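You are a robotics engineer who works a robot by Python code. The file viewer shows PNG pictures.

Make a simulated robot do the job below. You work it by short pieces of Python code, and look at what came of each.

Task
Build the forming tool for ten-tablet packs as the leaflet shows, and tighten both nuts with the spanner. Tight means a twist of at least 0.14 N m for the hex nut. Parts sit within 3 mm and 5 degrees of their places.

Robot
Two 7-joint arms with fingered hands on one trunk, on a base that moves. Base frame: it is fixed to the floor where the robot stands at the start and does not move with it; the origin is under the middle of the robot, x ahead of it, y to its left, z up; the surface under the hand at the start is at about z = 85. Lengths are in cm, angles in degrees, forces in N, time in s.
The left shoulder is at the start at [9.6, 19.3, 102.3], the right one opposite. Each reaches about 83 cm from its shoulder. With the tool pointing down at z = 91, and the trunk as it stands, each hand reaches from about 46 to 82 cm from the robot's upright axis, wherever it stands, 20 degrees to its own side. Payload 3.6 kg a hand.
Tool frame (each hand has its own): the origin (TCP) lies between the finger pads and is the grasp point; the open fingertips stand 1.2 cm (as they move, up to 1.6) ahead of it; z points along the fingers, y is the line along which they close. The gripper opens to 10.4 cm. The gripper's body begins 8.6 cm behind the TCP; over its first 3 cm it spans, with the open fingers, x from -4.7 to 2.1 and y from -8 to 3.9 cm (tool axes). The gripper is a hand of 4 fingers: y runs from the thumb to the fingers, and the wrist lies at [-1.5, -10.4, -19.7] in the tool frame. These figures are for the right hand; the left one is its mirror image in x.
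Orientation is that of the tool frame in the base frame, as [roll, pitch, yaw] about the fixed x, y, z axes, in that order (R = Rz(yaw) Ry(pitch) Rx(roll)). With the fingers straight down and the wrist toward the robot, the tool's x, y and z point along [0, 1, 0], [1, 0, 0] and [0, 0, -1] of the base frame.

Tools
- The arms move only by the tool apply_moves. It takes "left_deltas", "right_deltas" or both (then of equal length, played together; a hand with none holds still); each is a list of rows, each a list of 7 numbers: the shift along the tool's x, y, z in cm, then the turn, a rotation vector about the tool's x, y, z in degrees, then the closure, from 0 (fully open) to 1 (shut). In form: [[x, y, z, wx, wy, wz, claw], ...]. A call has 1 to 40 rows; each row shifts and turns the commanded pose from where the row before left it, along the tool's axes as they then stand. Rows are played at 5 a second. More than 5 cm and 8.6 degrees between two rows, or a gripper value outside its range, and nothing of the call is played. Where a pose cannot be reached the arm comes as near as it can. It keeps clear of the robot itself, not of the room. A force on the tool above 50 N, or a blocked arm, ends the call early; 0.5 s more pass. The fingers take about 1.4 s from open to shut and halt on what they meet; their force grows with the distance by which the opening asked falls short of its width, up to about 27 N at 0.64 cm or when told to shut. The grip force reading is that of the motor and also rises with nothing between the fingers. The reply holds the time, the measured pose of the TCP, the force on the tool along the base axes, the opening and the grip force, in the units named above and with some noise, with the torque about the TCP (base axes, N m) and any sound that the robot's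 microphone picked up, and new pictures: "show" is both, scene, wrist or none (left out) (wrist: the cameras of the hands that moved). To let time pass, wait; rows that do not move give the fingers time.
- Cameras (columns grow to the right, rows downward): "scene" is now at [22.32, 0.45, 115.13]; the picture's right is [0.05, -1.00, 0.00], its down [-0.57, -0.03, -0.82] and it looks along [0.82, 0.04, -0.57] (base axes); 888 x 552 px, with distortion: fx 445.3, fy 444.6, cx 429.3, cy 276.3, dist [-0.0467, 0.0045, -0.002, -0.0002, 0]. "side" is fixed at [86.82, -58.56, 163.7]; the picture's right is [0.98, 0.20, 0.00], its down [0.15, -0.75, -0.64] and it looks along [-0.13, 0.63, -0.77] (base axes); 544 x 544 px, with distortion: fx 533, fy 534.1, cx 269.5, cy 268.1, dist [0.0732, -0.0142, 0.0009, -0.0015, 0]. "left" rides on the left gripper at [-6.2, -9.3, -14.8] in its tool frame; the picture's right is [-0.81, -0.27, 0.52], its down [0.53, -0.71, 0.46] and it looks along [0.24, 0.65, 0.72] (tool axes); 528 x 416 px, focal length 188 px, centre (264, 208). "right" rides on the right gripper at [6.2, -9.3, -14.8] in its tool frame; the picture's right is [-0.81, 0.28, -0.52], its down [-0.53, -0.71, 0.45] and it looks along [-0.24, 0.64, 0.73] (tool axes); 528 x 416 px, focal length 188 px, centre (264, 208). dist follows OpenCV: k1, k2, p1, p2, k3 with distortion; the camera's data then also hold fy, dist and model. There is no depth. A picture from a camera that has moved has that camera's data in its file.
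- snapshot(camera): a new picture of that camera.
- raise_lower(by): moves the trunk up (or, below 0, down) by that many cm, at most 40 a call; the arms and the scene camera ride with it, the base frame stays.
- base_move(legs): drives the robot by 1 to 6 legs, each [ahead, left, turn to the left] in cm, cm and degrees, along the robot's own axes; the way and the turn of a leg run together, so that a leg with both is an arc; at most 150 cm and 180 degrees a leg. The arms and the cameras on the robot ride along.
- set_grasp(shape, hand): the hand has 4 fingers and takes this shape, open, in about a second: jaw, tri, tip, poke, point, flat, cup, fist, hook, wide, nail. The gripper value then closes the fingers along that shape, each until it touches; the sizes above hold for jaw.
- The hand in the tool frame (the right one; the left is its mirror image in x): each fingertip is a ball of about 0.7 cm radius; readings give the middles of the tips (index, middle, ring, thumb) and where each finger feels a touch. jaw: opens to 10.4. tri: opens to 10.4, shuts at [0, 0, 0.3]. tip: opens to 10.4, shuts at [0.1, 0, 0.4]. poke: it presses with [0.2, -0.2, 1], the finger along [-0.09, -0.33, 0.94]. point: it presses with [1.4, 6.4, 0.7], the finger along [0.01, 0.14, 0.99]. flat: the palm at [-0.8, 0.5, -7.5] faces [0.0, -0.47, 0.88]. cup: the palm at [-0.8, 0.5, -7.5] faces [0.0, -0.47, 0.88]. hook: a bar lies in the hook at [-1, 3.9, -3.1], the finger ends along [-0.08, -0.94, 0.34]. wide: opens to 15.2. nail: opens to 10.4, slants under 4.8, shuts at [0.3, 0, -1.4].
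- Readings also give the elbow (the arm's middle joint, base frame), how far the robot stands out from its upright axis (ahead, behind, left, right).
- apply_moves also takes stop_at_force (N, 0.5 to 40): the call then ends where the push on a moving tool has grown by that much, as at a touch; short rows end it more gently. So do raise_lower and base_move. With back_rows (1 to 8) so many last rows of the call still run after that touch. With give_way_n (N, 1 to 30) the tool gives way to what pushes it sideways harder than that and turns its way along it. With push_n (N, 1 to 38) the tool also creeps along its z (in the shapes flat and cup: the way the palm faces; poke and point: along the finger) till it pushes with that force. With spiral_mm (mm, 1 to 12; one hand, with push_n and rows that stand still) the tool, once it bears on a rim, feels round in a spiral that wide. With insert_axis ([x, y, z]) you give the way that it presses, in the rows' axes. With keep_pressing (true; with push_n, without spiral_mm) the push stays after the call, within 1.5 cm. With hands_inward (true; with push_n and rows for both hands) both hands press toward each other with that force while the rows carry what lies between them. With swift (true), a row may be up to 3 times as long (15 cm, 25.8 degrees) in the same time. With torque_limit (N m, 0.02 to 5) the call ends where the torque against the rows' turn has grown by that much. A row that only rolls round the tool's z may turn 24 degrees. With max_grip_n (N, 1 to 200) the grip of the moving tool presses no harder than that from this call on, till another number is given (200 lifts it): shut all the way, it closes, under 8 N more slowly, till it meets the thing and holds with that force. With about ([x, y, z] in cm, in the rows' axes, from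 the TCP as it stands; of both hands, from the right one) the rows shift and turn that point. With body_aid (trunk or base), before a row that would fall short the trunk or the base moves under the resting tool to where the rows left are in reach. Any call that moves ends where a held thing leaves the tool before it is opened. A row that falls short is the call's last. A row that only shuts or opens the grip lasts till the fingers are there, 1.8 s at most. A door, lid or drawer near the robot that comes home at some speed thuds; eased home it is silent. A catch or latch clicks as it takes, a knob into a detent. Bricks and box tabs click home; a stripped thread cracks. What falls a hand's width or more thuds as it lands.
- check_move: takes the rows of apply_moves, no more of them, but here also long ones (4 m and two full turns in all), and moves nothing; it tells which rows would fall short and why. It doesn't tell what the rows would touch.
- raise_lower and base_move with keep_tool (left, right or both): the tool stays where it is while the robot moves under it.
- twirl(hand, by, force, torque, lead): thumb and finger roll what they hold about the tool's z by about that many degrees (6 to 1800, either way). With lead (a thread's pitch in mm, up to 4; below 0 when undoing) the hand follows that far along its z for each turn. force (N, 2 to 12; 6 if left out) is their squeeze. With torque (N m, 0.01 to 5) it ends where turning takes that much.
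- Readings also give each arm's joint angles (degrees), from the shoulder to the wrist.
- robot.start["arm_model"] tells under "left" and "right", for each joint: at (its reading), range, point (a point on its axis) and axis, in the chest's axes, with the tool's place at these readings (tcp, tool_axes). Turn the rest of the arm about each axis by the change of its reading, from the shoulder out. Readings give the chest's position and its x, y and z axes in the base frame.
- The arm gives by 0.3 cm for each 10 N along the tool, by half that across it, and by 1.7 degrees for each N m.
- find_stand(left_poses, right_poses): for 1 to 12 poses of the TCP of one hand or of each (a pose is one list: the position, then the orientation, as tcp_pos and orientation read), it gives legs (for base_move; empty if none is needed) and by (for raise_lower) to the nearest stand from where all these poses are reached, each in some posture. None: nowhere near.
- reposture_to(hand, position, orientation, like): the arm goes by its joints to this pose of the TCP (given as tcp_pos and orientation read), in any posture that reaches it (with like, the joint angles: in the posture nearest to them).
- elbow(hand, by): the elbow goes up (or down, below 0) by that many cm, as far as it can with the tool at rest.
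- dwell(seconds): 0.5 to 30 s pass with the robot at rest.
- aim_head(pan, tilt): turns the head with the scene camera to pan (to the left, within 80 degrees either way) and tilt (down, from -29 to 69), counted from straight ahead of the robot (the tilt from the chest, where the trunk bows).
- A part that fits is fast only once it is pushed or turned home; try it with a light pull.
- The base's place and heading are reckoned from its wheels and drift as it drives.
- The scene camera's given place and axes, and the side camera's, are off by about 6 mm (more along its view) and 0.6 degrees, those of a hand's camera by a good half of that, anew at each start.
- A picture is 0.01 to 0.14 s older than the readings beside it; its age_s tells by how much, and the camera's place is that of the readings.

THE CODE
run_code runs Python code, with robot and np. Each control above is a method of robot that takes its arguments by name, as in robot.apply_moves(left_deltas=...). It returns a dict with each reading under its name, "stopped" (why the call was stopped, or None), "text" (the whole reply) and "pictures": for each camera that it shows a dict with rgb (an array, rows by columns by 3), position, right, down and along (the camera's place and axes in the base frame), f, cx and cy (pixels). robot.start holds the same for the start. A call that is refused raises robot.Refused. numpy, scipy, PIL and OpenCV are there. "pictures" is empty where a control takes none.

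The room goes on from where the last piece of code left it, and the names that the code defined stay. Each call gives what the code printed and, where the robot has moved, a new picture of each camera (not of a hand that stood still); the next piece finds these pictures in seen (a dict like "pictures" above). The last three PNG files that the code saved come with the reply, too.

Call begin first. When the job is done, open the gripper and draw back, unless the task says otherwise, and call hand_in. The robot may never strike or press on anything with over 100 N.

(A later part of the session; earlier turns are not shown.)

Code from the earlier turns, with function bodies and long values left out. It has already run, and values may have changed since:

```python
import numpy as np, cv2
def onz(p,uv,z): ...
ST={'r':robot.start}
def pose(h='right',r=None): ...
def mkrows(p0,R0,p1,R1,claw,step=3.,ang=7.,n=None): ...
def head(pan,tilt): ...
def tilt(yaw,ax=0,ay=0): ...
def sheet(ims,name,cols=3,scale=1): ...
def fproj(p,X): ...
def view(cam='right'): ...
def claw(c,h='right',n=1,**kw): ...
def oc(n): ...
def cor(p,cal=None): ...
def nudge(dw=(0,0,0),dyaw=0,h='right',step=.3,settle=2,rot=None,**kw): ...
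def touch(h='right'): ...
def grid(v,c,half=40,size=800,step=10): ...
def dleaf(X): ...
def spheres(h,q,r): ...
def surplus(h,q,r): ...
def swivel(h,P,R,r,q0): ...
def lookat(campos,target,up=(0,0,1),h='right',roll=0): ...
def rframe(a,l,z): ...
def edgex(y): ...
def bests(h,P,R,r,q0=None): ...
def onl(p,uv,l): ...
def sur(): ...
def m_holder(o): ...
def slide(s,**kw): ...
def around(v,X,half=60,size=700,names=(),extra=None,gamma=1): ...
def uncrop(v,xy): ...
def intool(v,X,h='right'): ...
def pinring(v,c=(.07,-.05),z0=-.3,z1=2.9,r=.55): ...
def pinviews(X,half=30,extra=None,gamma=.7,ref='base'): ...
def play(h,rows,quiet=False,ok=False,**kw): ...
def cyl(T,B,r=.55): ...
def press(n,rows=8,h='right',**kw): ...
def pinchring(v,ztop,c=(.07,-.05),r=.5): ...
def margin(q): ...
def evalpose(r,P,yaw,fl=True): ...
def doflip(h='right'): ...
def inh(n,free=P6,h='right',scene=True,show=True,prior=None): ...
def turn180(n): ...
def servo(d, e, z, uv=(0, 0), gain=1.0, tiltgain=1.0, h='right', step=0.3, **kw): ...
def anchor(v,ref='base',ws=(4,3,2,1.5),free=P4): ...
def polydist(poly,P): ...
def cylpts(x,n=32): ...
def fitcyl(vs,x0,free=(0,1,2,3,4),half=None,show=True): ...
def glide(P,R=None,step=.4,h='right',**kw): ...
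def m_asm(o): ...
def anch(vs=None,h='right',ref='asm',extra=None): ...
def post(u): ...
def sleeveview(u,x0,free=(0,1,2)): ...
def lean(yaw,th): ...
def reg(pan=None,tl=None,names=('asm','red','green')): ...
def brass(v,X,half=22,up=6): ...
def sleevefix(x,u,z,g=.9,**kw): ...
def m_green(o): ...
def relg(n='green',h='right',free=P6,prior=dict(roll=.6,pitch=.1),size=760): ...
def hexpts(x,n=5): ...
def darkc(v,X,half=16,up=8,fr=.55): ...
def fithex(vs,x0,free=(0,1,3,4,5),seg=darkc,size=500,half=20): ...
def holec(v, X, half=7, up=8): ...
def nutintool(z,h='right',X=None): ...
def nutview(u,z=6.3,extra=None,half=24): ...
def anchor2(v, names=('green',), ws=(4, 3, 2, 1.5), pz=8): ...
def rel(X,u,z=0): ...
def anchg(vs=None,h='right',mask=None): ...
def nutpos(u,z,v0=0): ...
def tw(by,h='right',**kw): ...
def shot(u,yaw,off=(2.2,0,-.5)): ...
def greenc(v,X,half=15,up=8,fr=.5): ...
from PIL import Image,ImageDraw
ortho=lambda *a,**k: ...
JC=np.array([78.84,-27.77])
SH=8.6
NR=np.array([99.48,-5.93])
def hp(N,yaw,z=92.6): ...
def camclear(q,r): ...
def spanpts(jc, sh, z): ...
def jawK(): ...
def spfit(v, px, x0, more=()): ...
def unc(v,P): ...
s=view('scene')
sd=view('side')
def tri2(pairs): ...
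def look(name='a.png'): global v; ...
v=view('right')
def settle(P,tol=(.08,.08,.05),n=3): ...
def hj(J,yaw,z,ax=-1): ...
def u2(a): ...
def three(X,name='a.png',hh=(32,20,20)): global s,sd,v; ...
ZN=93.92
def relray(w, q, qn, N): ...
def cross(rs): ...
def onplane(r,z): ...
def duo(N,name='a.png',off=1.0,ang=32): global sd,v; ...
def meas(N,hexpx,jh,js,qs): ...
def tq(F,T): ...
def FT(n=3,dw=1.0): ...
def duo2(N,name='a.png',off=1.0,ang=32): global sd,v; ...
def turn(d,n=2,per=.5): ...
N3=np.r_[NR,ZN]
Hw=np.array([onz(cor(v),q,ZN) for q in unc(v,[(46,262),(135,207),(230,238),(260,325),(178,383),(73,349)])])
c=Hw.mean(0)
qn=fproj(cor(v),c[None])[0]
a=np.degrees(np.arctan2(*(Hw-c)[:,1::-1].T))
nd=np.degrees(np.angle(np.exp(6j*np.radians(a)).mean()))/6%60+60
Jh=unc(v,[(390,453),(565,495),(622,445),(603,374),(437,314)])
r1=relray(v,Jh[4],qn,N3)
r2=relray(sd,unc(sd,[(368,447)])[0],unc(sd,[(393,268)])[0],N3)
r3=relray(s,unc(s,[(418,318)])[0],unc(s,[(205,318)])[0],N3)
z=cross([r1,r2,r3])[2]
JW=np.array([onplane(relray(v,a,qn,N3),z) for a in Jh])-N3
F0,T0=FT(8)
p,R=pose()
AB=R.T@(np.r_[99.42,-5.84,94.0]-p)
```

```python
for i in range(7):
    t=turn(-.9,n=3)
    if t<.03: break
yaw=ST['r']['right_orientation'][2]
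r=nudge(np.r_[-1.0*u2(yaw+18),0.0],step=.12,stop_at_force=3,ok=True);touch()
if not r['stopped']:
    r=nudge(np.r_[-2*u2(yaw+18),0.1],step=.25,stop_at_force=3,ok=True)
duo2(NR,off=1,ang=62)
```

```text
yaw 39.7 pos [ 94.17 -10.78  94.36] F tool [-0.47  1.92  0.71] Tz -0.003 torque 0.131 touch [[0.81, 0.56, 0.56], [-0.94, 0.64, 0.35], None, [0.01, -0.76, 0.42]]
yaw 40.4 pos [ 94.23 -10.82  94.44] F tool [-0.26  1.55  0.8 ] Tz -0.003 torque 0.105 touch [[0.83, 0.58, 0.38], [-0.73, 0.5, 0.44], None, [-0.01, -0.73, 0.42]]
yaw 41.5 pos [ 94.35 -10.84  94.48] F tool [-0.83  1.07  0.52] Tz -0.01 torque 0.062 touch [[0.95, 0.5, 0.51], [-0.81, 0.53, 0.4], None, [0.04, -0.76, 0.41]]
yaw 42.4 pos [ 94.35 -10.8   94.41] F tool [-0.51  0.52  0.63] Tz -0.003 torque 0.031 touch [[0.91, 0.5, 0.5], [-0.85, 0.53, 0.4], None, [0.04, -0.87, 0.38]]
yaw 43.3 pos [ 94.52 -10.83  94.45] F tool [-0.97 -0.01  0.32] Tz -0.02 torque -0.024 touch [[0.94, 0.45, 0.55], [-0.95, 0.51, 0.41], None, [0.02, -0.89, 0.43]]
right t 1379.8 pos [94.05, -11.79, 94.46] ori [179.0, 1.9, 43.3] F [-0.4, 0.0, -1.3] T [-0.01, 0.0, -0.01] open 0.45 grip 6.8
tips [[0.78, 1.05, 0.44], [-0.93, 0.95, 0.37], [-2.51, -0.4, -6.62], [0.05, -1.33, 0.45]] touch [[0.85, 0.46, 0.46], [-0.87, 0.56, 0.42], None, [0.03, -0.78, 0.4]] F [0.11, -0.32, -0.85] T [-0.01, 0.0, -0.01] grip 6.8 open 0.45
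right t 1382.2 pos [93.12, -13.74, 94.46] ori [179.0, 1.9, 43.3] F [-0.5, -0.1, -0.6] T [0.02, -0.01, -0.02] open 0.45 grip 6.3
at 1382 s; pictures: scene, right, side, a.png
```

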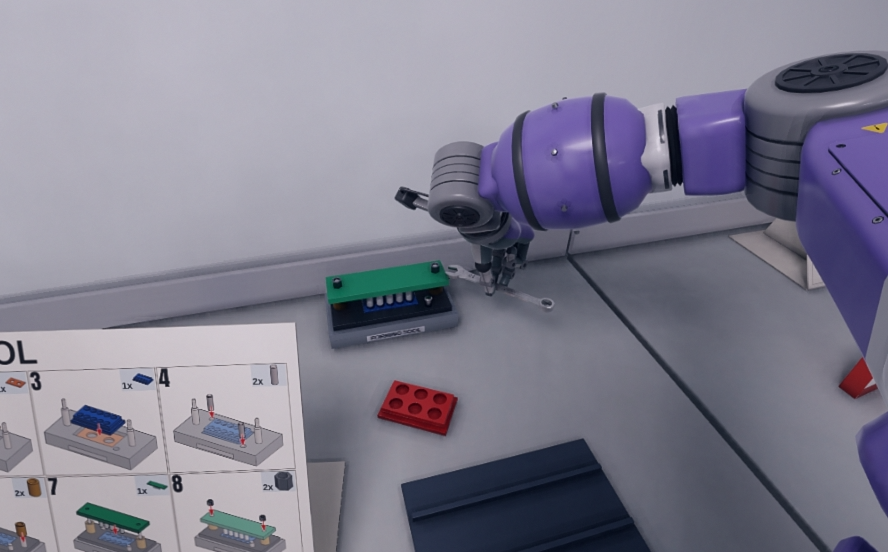

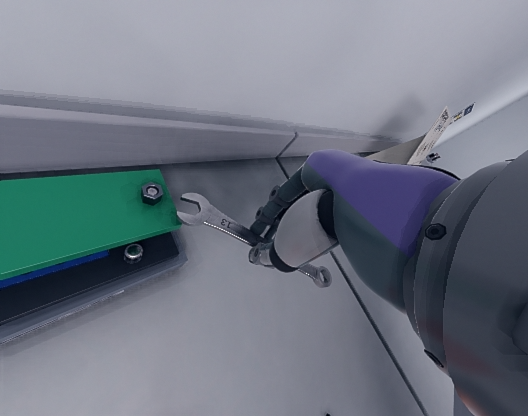

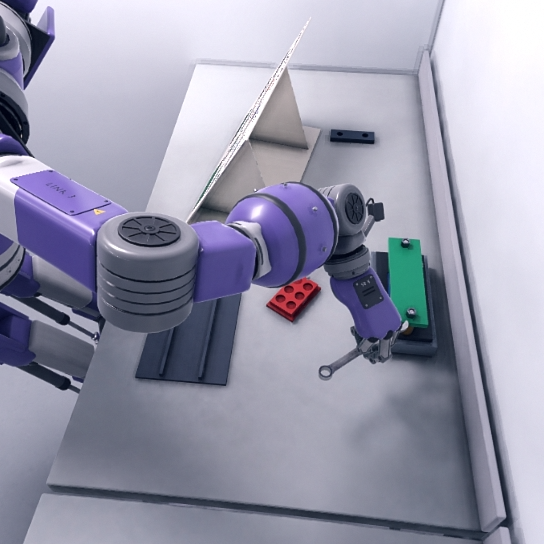

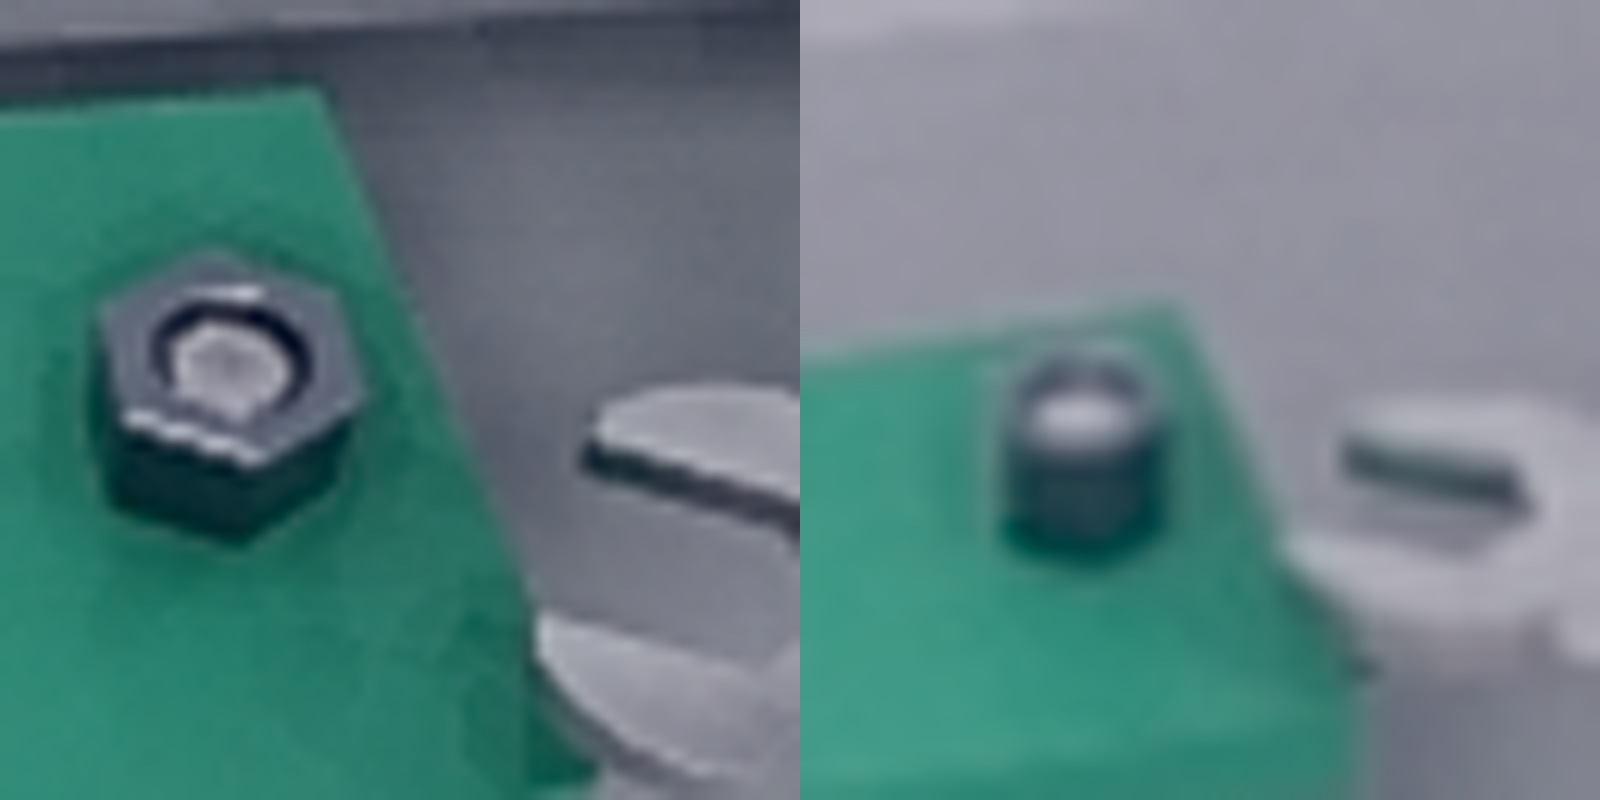

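```python
p,R=pose()
Rg=tilt(7.5,-1,0);JT=np.array([7.05,-.35,.2])
P=np.r_[JC,0]-Rg@JT;P[2]=87.0
Pm=np.array([85,-21,93.0]);Rm=tilt(28,-1,0)
rows=mkrows(p,R,Pm,Rm,1,3,7)+mkrows(Pm,Rm,P,Rg,1,3,7)+mkrows(P,Rg,P-[0,0,.9],Rg,1,3,7)
c=robot.check_move(right_deltas=rows);print(P,c['text'][:300])
if c['text'].startswith('every'):
    glide(Pm,Rm,step=.9);glide(P+[0,0,.6],Rg,step=.9);touch();sur()
    head(-50,44)
```

```text
[ 71.9  -29.03  87.  ] every row is in reach
right fingertips at the last pose, as now bent (base frame): [[72.9, -29.7, 85.6], [71.1, -30.0, 85.6], [69.3, -28.7, 92.6], [71.6, -27.5, 85.6]]
right t 1385.3 pos [84.87, -20.88, 92.96] ori [179.0, 0.1, 28.0] F [0.3, 0.6, -1.4] T [0.01, -0.02, -0.01] open 0.46 grip 6.6
right t 1389.7 pos [71.98, -28.95, 87.4] ori [179.0, -0.5, 7.5] F [0.2, -0.4, 0.1] T [-0.01, -0.04, 0.01] open 0.46 grip 6.4
tips [[0.92, 0.98, 0.4], [-0.93, 0.95, 0.37], [-2.51, -0.4, -6.62], [0.0, -1.4, 0.42]] touch [[0.9, 0.51, 0.42], [-0.87, 0.58, 0.35], None, [0.02, -0.86, 0.36]] F [0.02, -0.15, -0.79] T [-0.01, -0.04, 0.01] grip 6.4 open 0.46
q [116.7, 90.5, -124.1, 127.4, 50.7, -98.8, 152.1] elbow [56.23, -41.46, 119.82] surplus [22.9  87.66 31.84  6.74] chest [30.87, 2.75, 122.16]
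at 1391 s; pictures: scene, right, side
```

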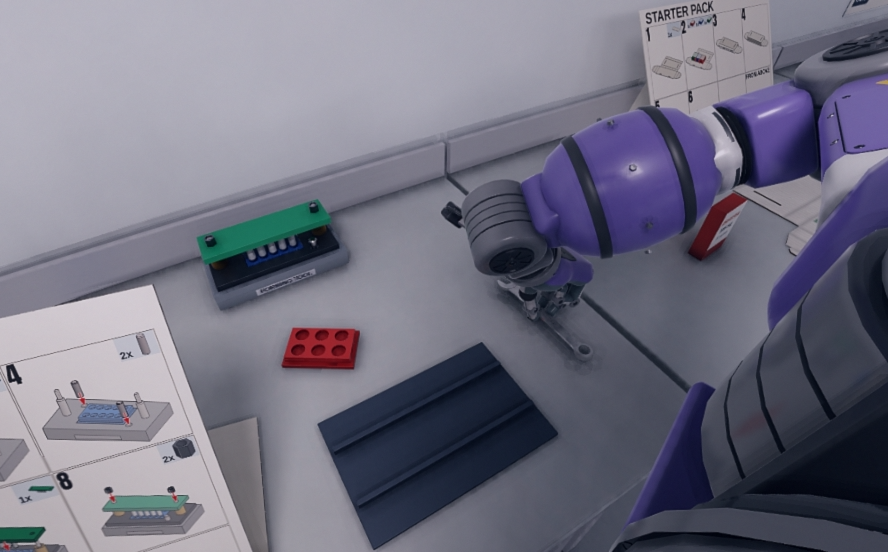

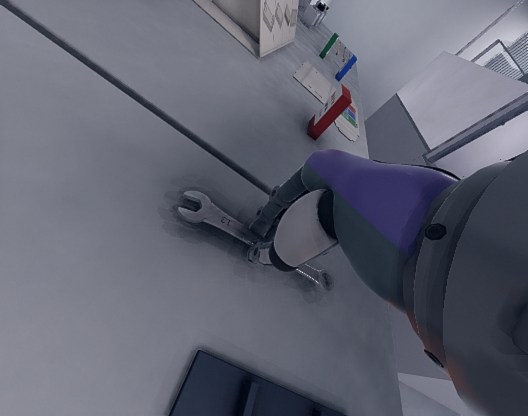

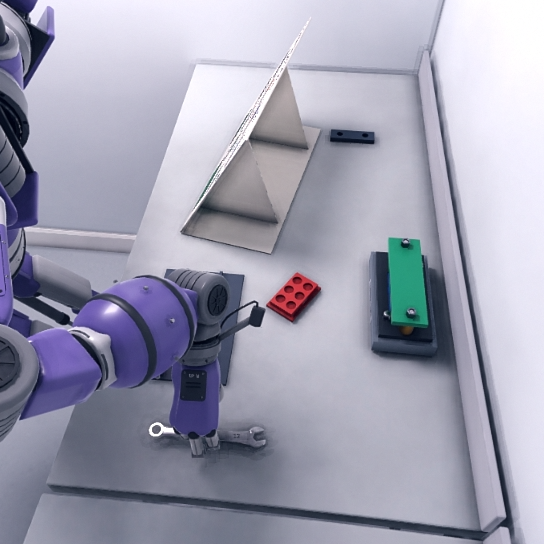

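```python
r=glide([71.9,-29.0,86.0],step=.15,stop_at_force=2.5,ok=True);touch()
claw(.86,n=2,ok=True);claw(.7,n=2,ok=True);touch()
nudge((0,0,6),step=1)
v=view('right')
o=ortho(v,(73,-28.6),85.45,8.6,20,8,60,pts=spanpts(np.array(JC),SH,85.45))
Image.fromarray(o).save('a.png')
```

```text
STOPPED: stopped in row 11 (right hand): the force on the tool changed by as much as was asked; the commanded pose now lies on the row's line, as far along as the tool got
right t 1393.5 pos [71.95, -29.01, 86.26] ori [179.1, -0.5, 7.5] F [-2.0, 0.0, -1.1] T [-0.01, 0.01, 0.01] open 0.54 grip 6.2
tips [[0.88, 1.02, 0.58], [-0.93, 1.12, 0.46], [-2.51, -0.4, -6.62], [-0.03, -1.41, 0.29]] touch [[0.88, 0.57, 0.42], [-0.87, 0.57, 0.38], None, [-0.04, -0.87, 0.53]] F None T [-0.01, 0.01, 0.01] grip 6.2 open 0.54
right t 1394.9 pos [71.97, -29.0, 86.27] ori [179.0, -0.5, 7.5] F [0.3, 0.0, 1.2] T [0.02, 0.0, -0.01] open 1.32 grip 0.0
right t 1395.9 pos [71.96, -29.0, 86.25] ori [179.0, -0.5, 7.5] F [0.4, -0.7, 0.7] T [0.0, -0.03, 0.02] open 3.26 grip 0.2
tips [[0.96, 2.34, 0.39], [-0.93, 2.27, 0.44], [-2.48, -0.67, -5.5], [-0.05, -2.39, 0.34]] touch None F [-0.19, 0.19, 0.04] T [0.0, -0.03, 0.02] grip 0.2 open 3.26
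right t 1397.6 pos [72.0, -29.09, 92.32] ori [179.0, -0.5, 7.5] F [-0.1, 0.0, 0.0] T [-0.01, 0.02, -0.03] open 3.25 grip 0.0
at 1398 s; pictures: scene, right, side, a.png
```

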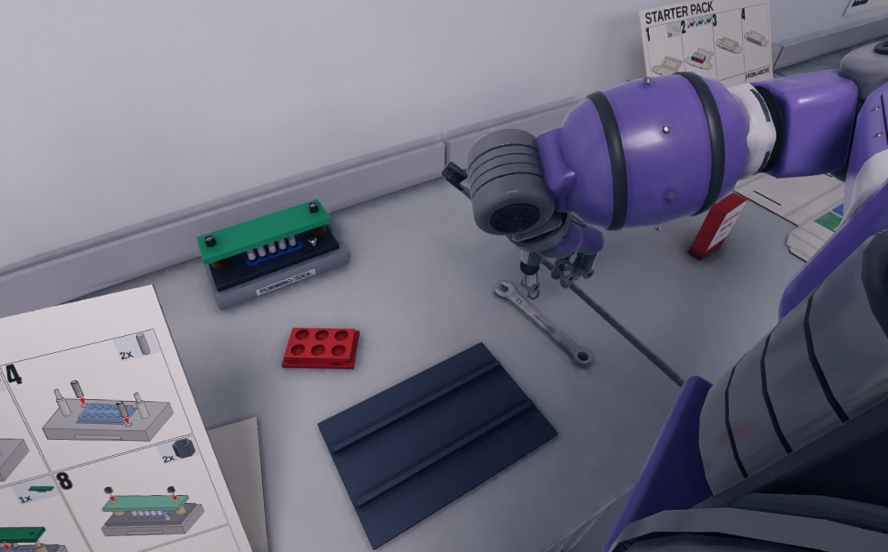

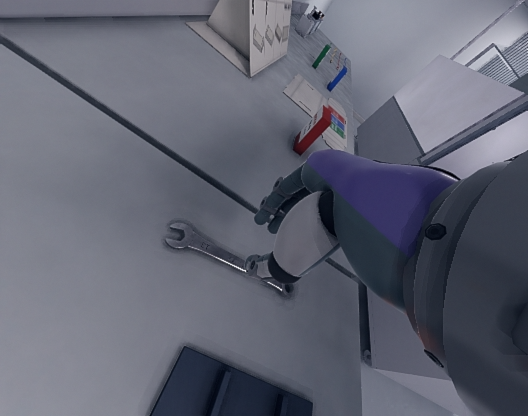

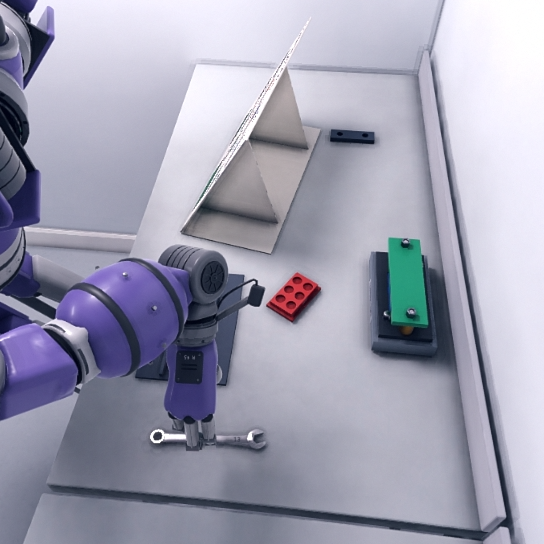

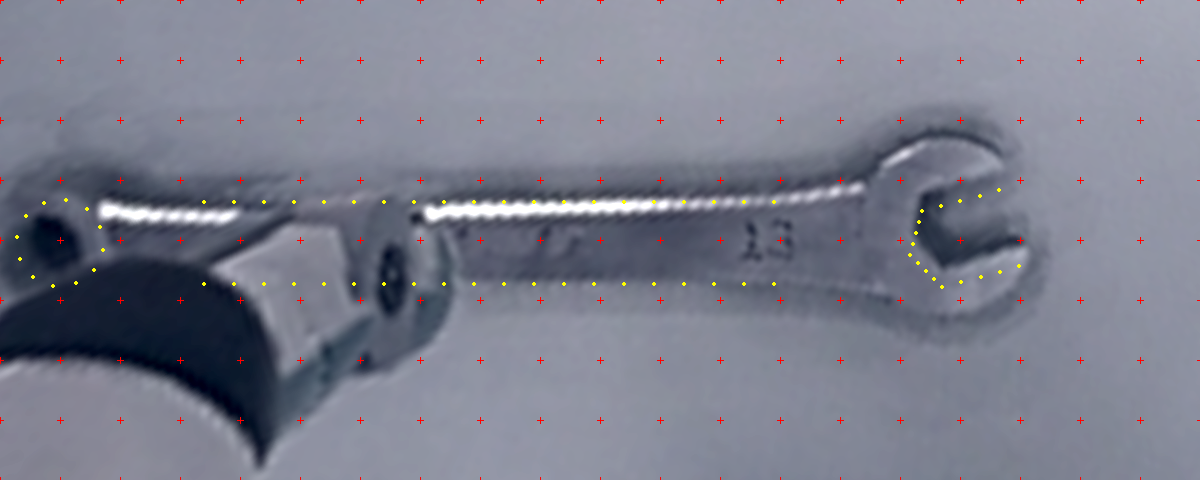

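```python
nudge((0,0,8),step=2)
claw(0,n=2,max_grip_n=200)
head(-34,36)
s=view('scene');sd=view('side')
A=around(s,np.array([98.6,1.7,90.]),half=80,size=900,extra=np.array([[98.6,1.7,-100.]]),gamma=.65)
Bb=around(sd,np.array([98.6,1.7,90.]),half=70,size=900,extra=np.array([[98.6,1.7,-100.]]),gamma=.9)
sheet([A,Bb],'a.png',2)
head(8,42)
s2=view('scene');Image.fromarray(s2['rgb']).resize((1776,1104),Image.BICUBIC).save('b.png')
head(-30,40)
```

```text
right t 1399.3 pos [71.94, -29.03, 100.28] ori [179.0, -0.5, 7.5] F [-0.5, 1.1, -0.4] T [-0.03, 0.0, 0.0] open 3.25 grip 0.0
right t 1404.7 pos [71.91, -29.03, 100.27] ori [179.0, -0.5, 7.5] F [-0.5, 0.8, -0.3] T [0.0, 0.02, -0.03] open 9.81 grip 0.1
at 1409 s; pictures: scene, right, side, a.png, b.png
```

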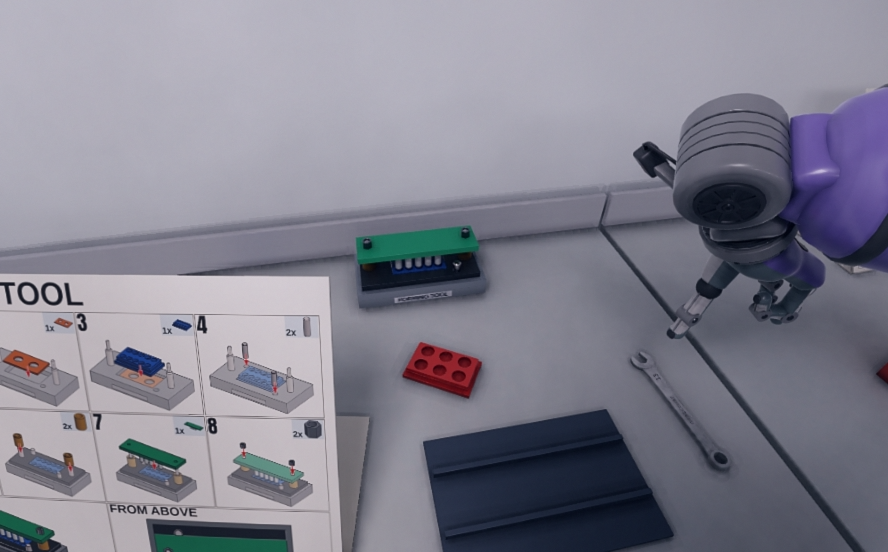

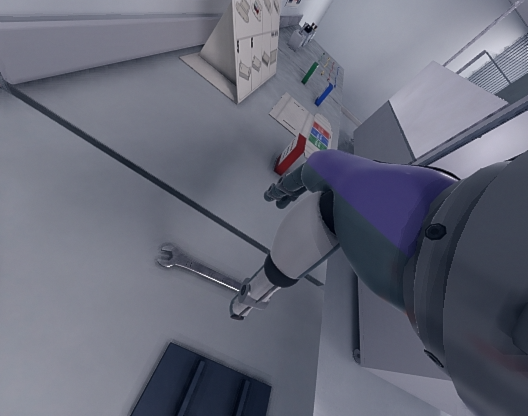

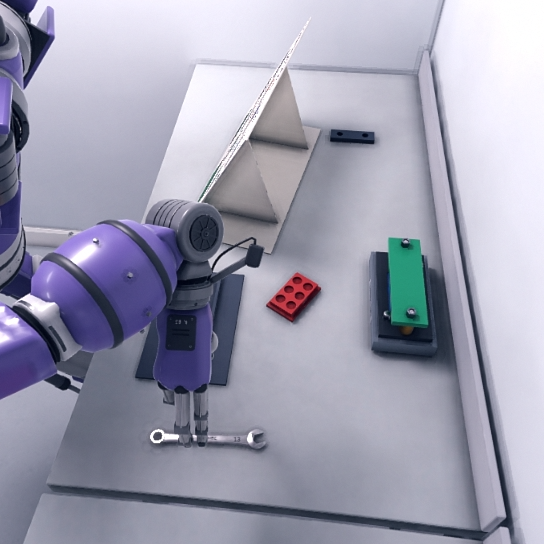

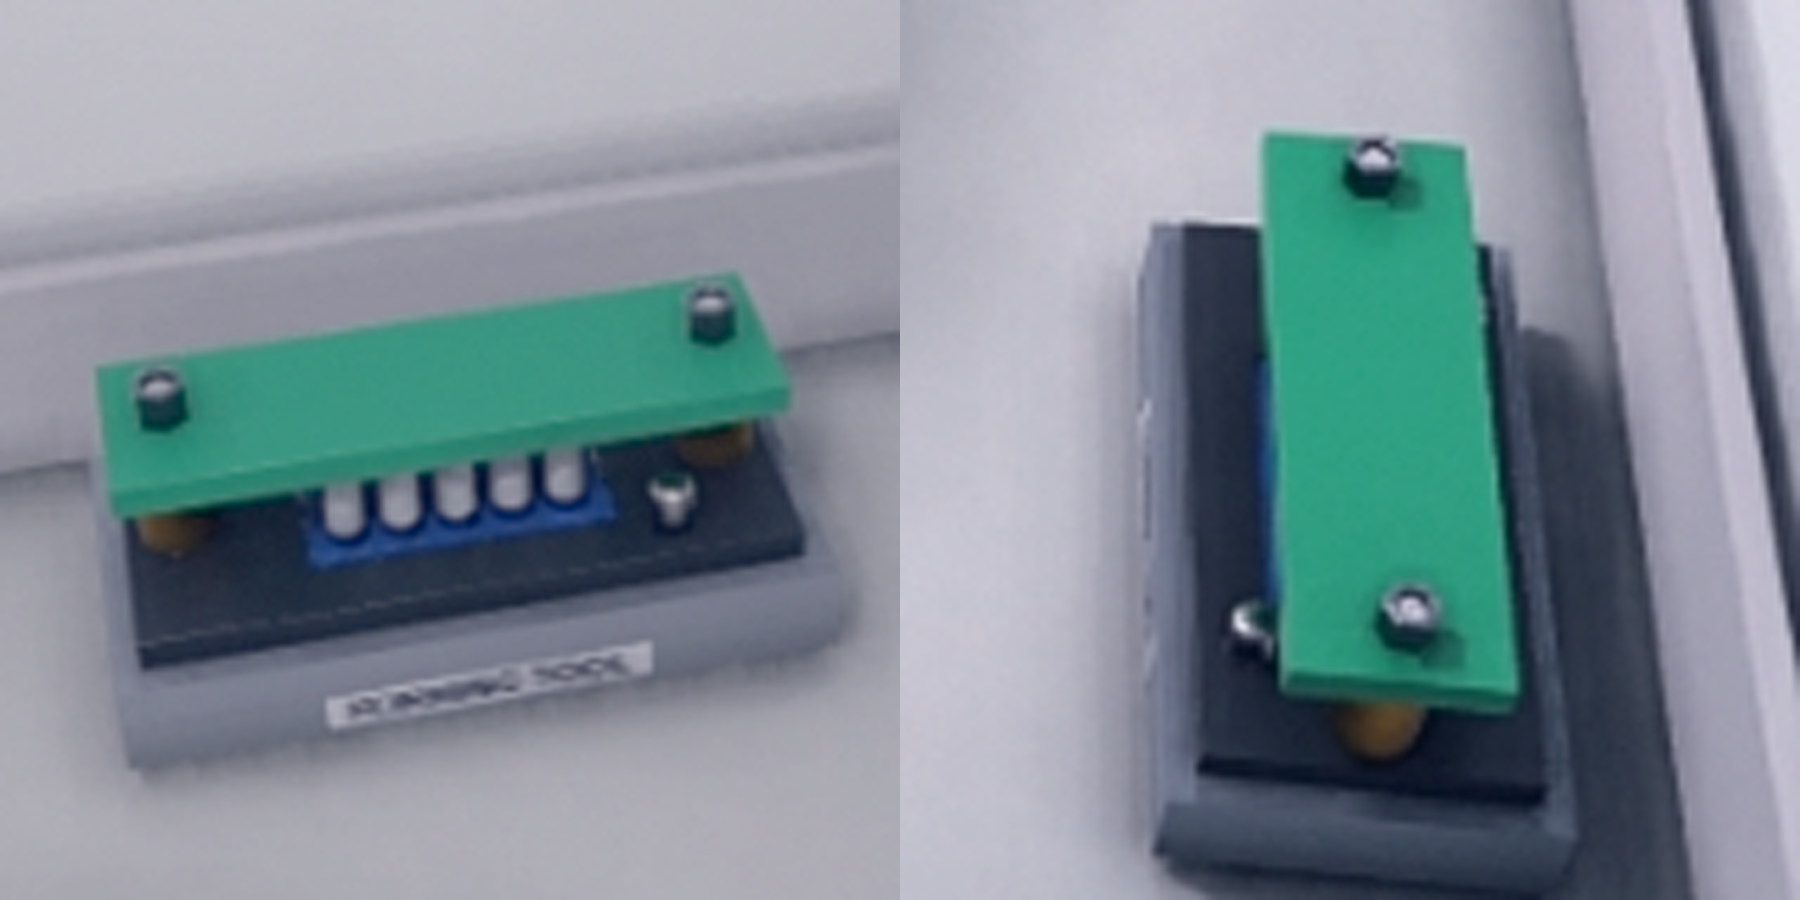

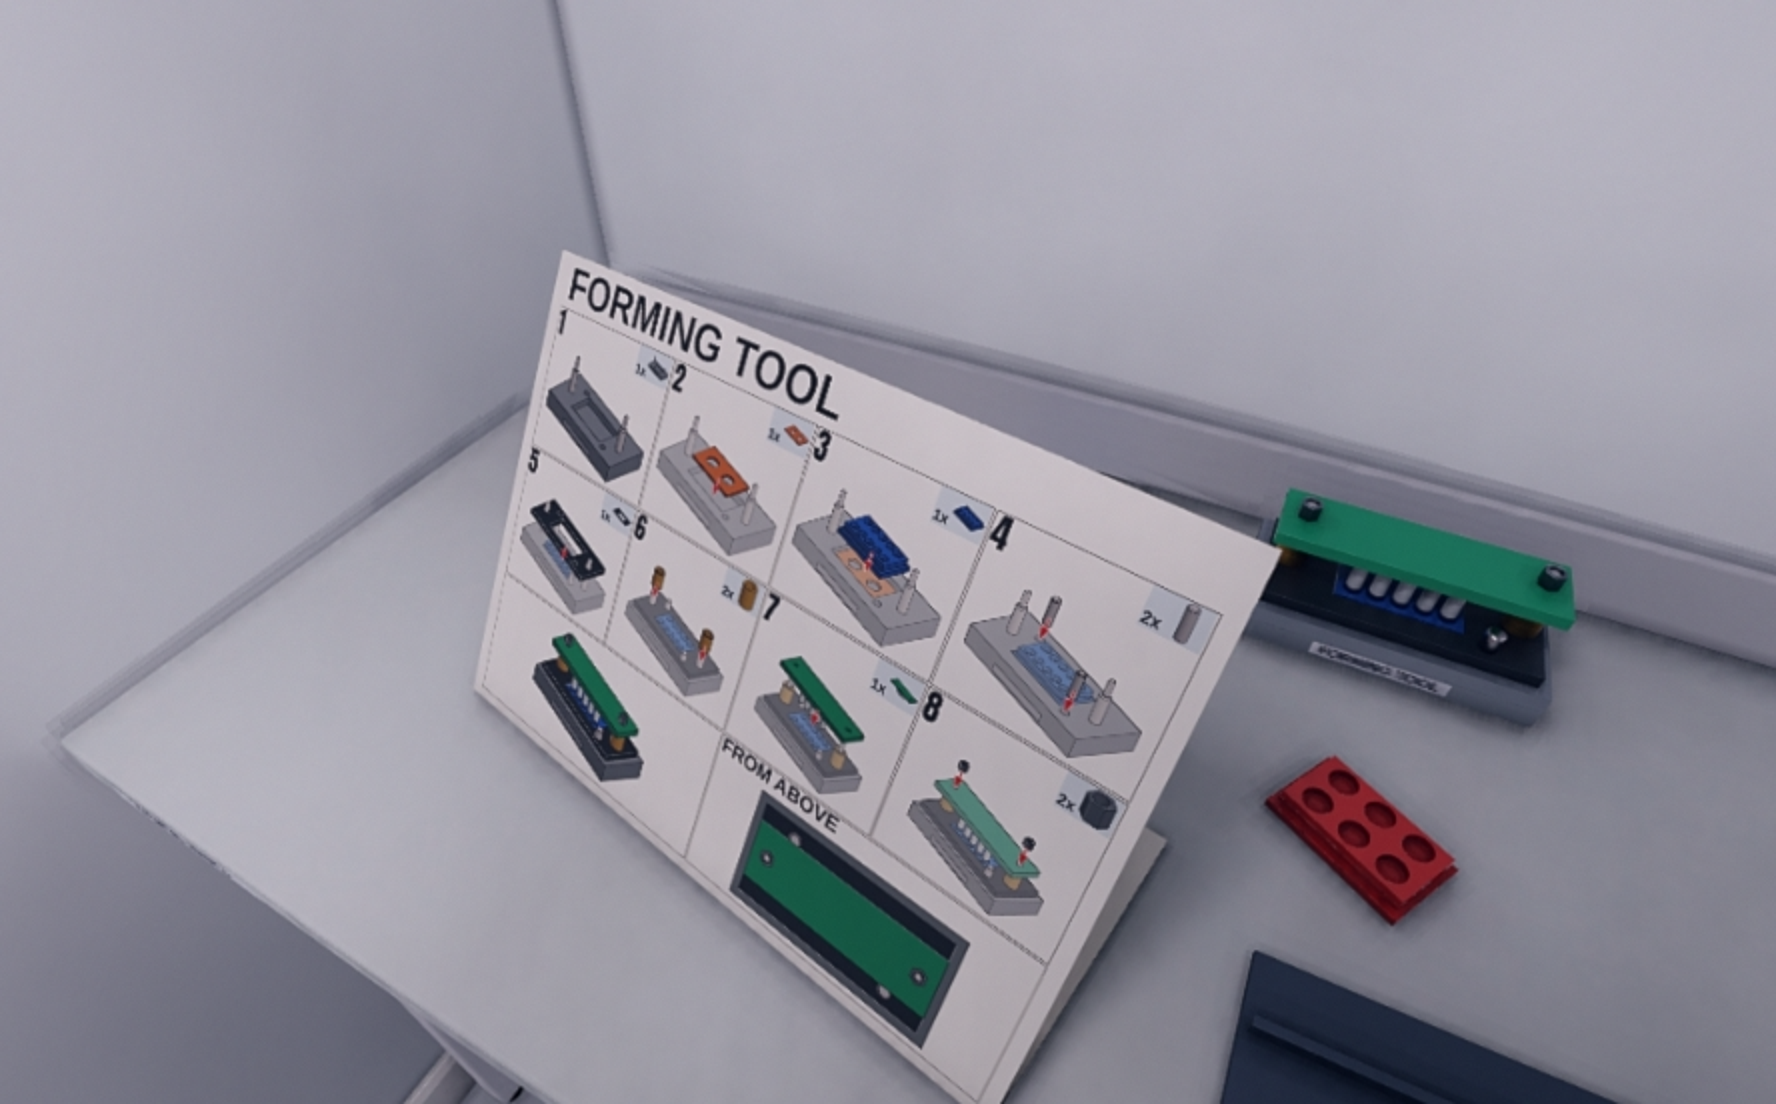

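```python
r=robot.base_move(legs=[[-20,0,0]]);ST['r']=r;print(r['stopped'],r['robot x, y, heading'],r['right_tcp_pos'],r['right_opening'],r['left_opening'])
sd=view('side')
st0=robot.start['pictures'].get('side')
if st0 is not None:
    sheet([np.array(Image.fromarray(w).resize((900,900),Image.BICUBIC)) for w in (st0['rgb'],sd['rgb'])],'a.png',2)
else: print('no start side picture')
```

```text
None [9.18, -7.88, 25.5] [53.8, -37.49, 100.36] 9.81 10.38
at 1411 s; pictures: scene, right, left, side, a.png
```

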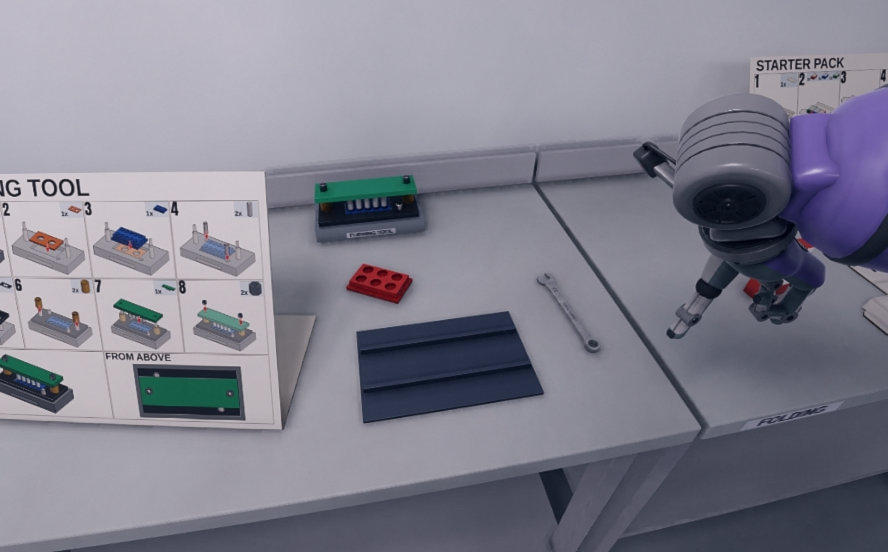

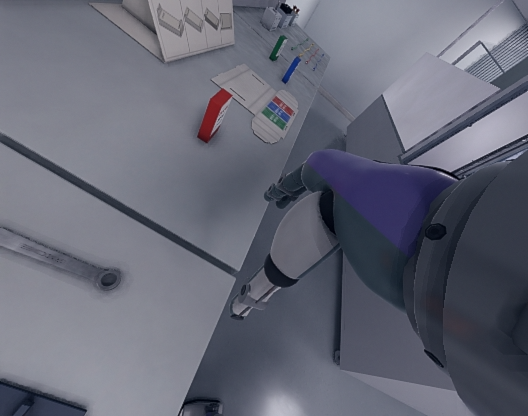

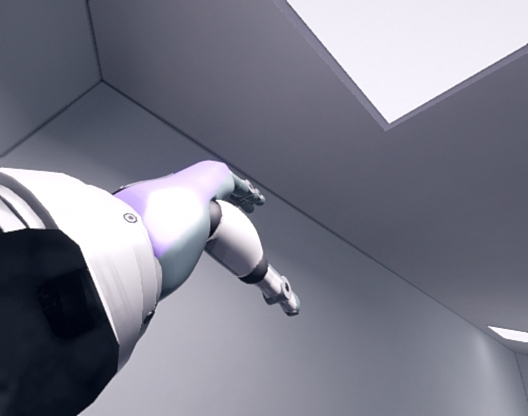

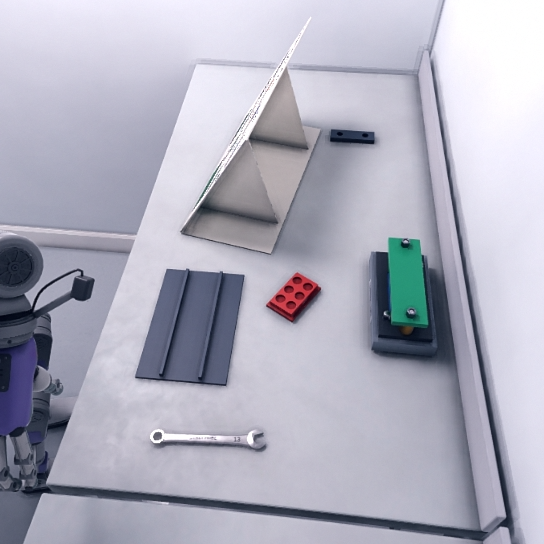

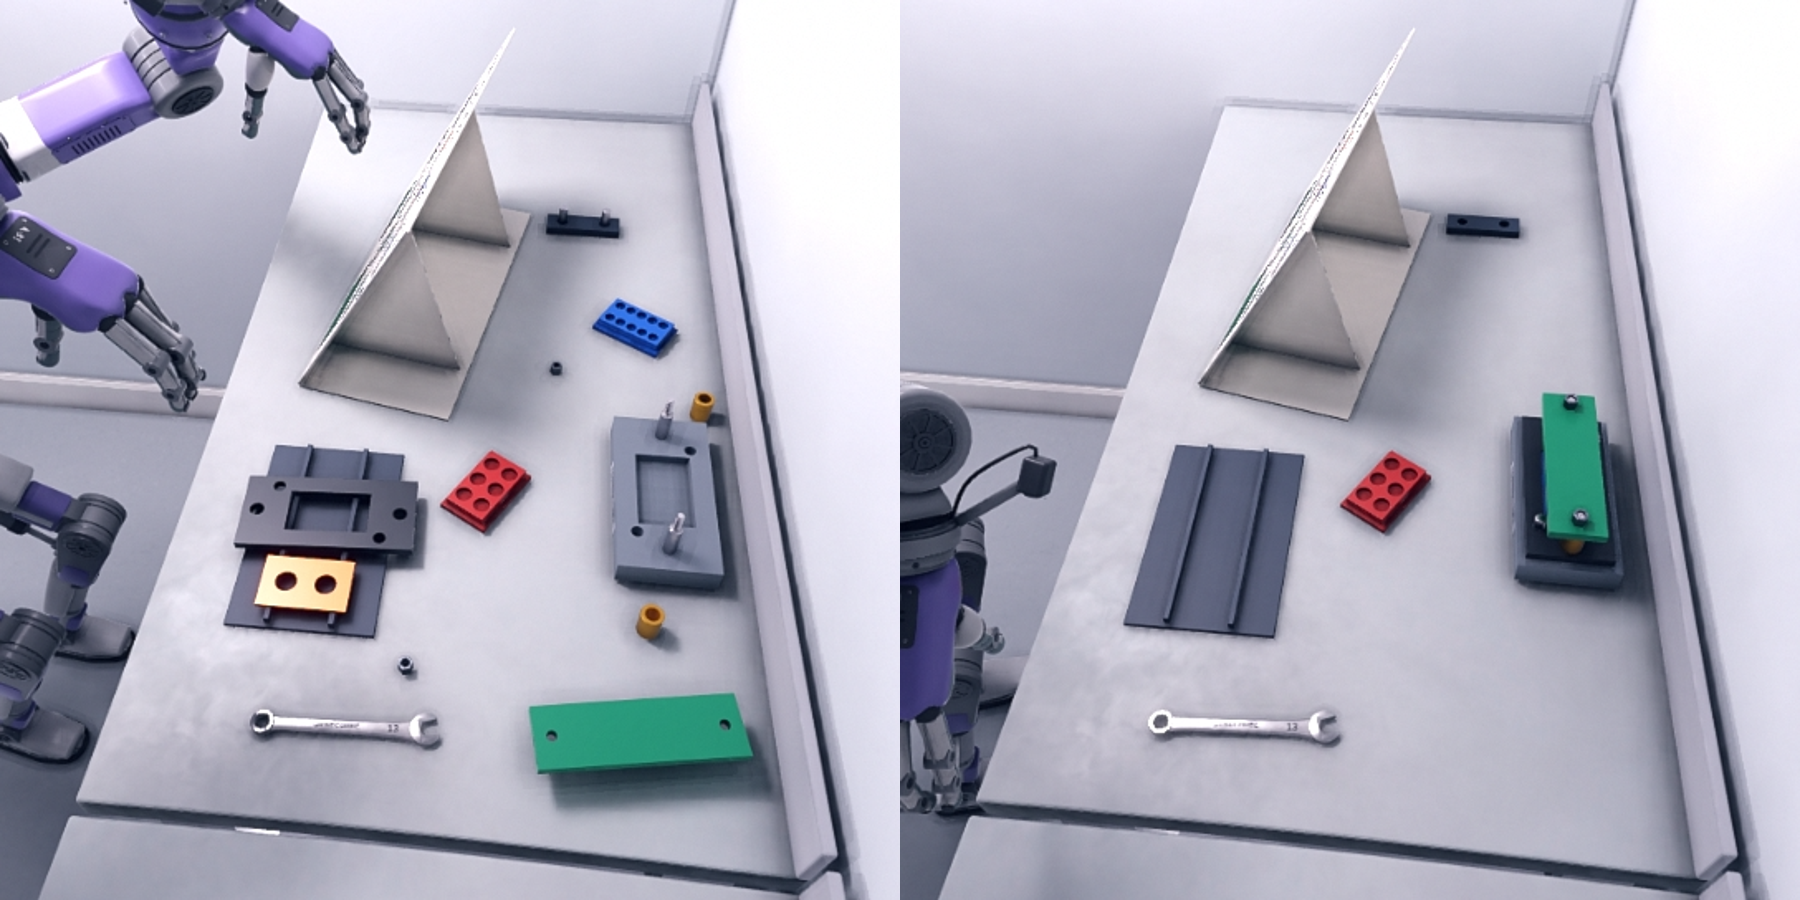

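Request:
hand_in()

```text
Handed in.
```

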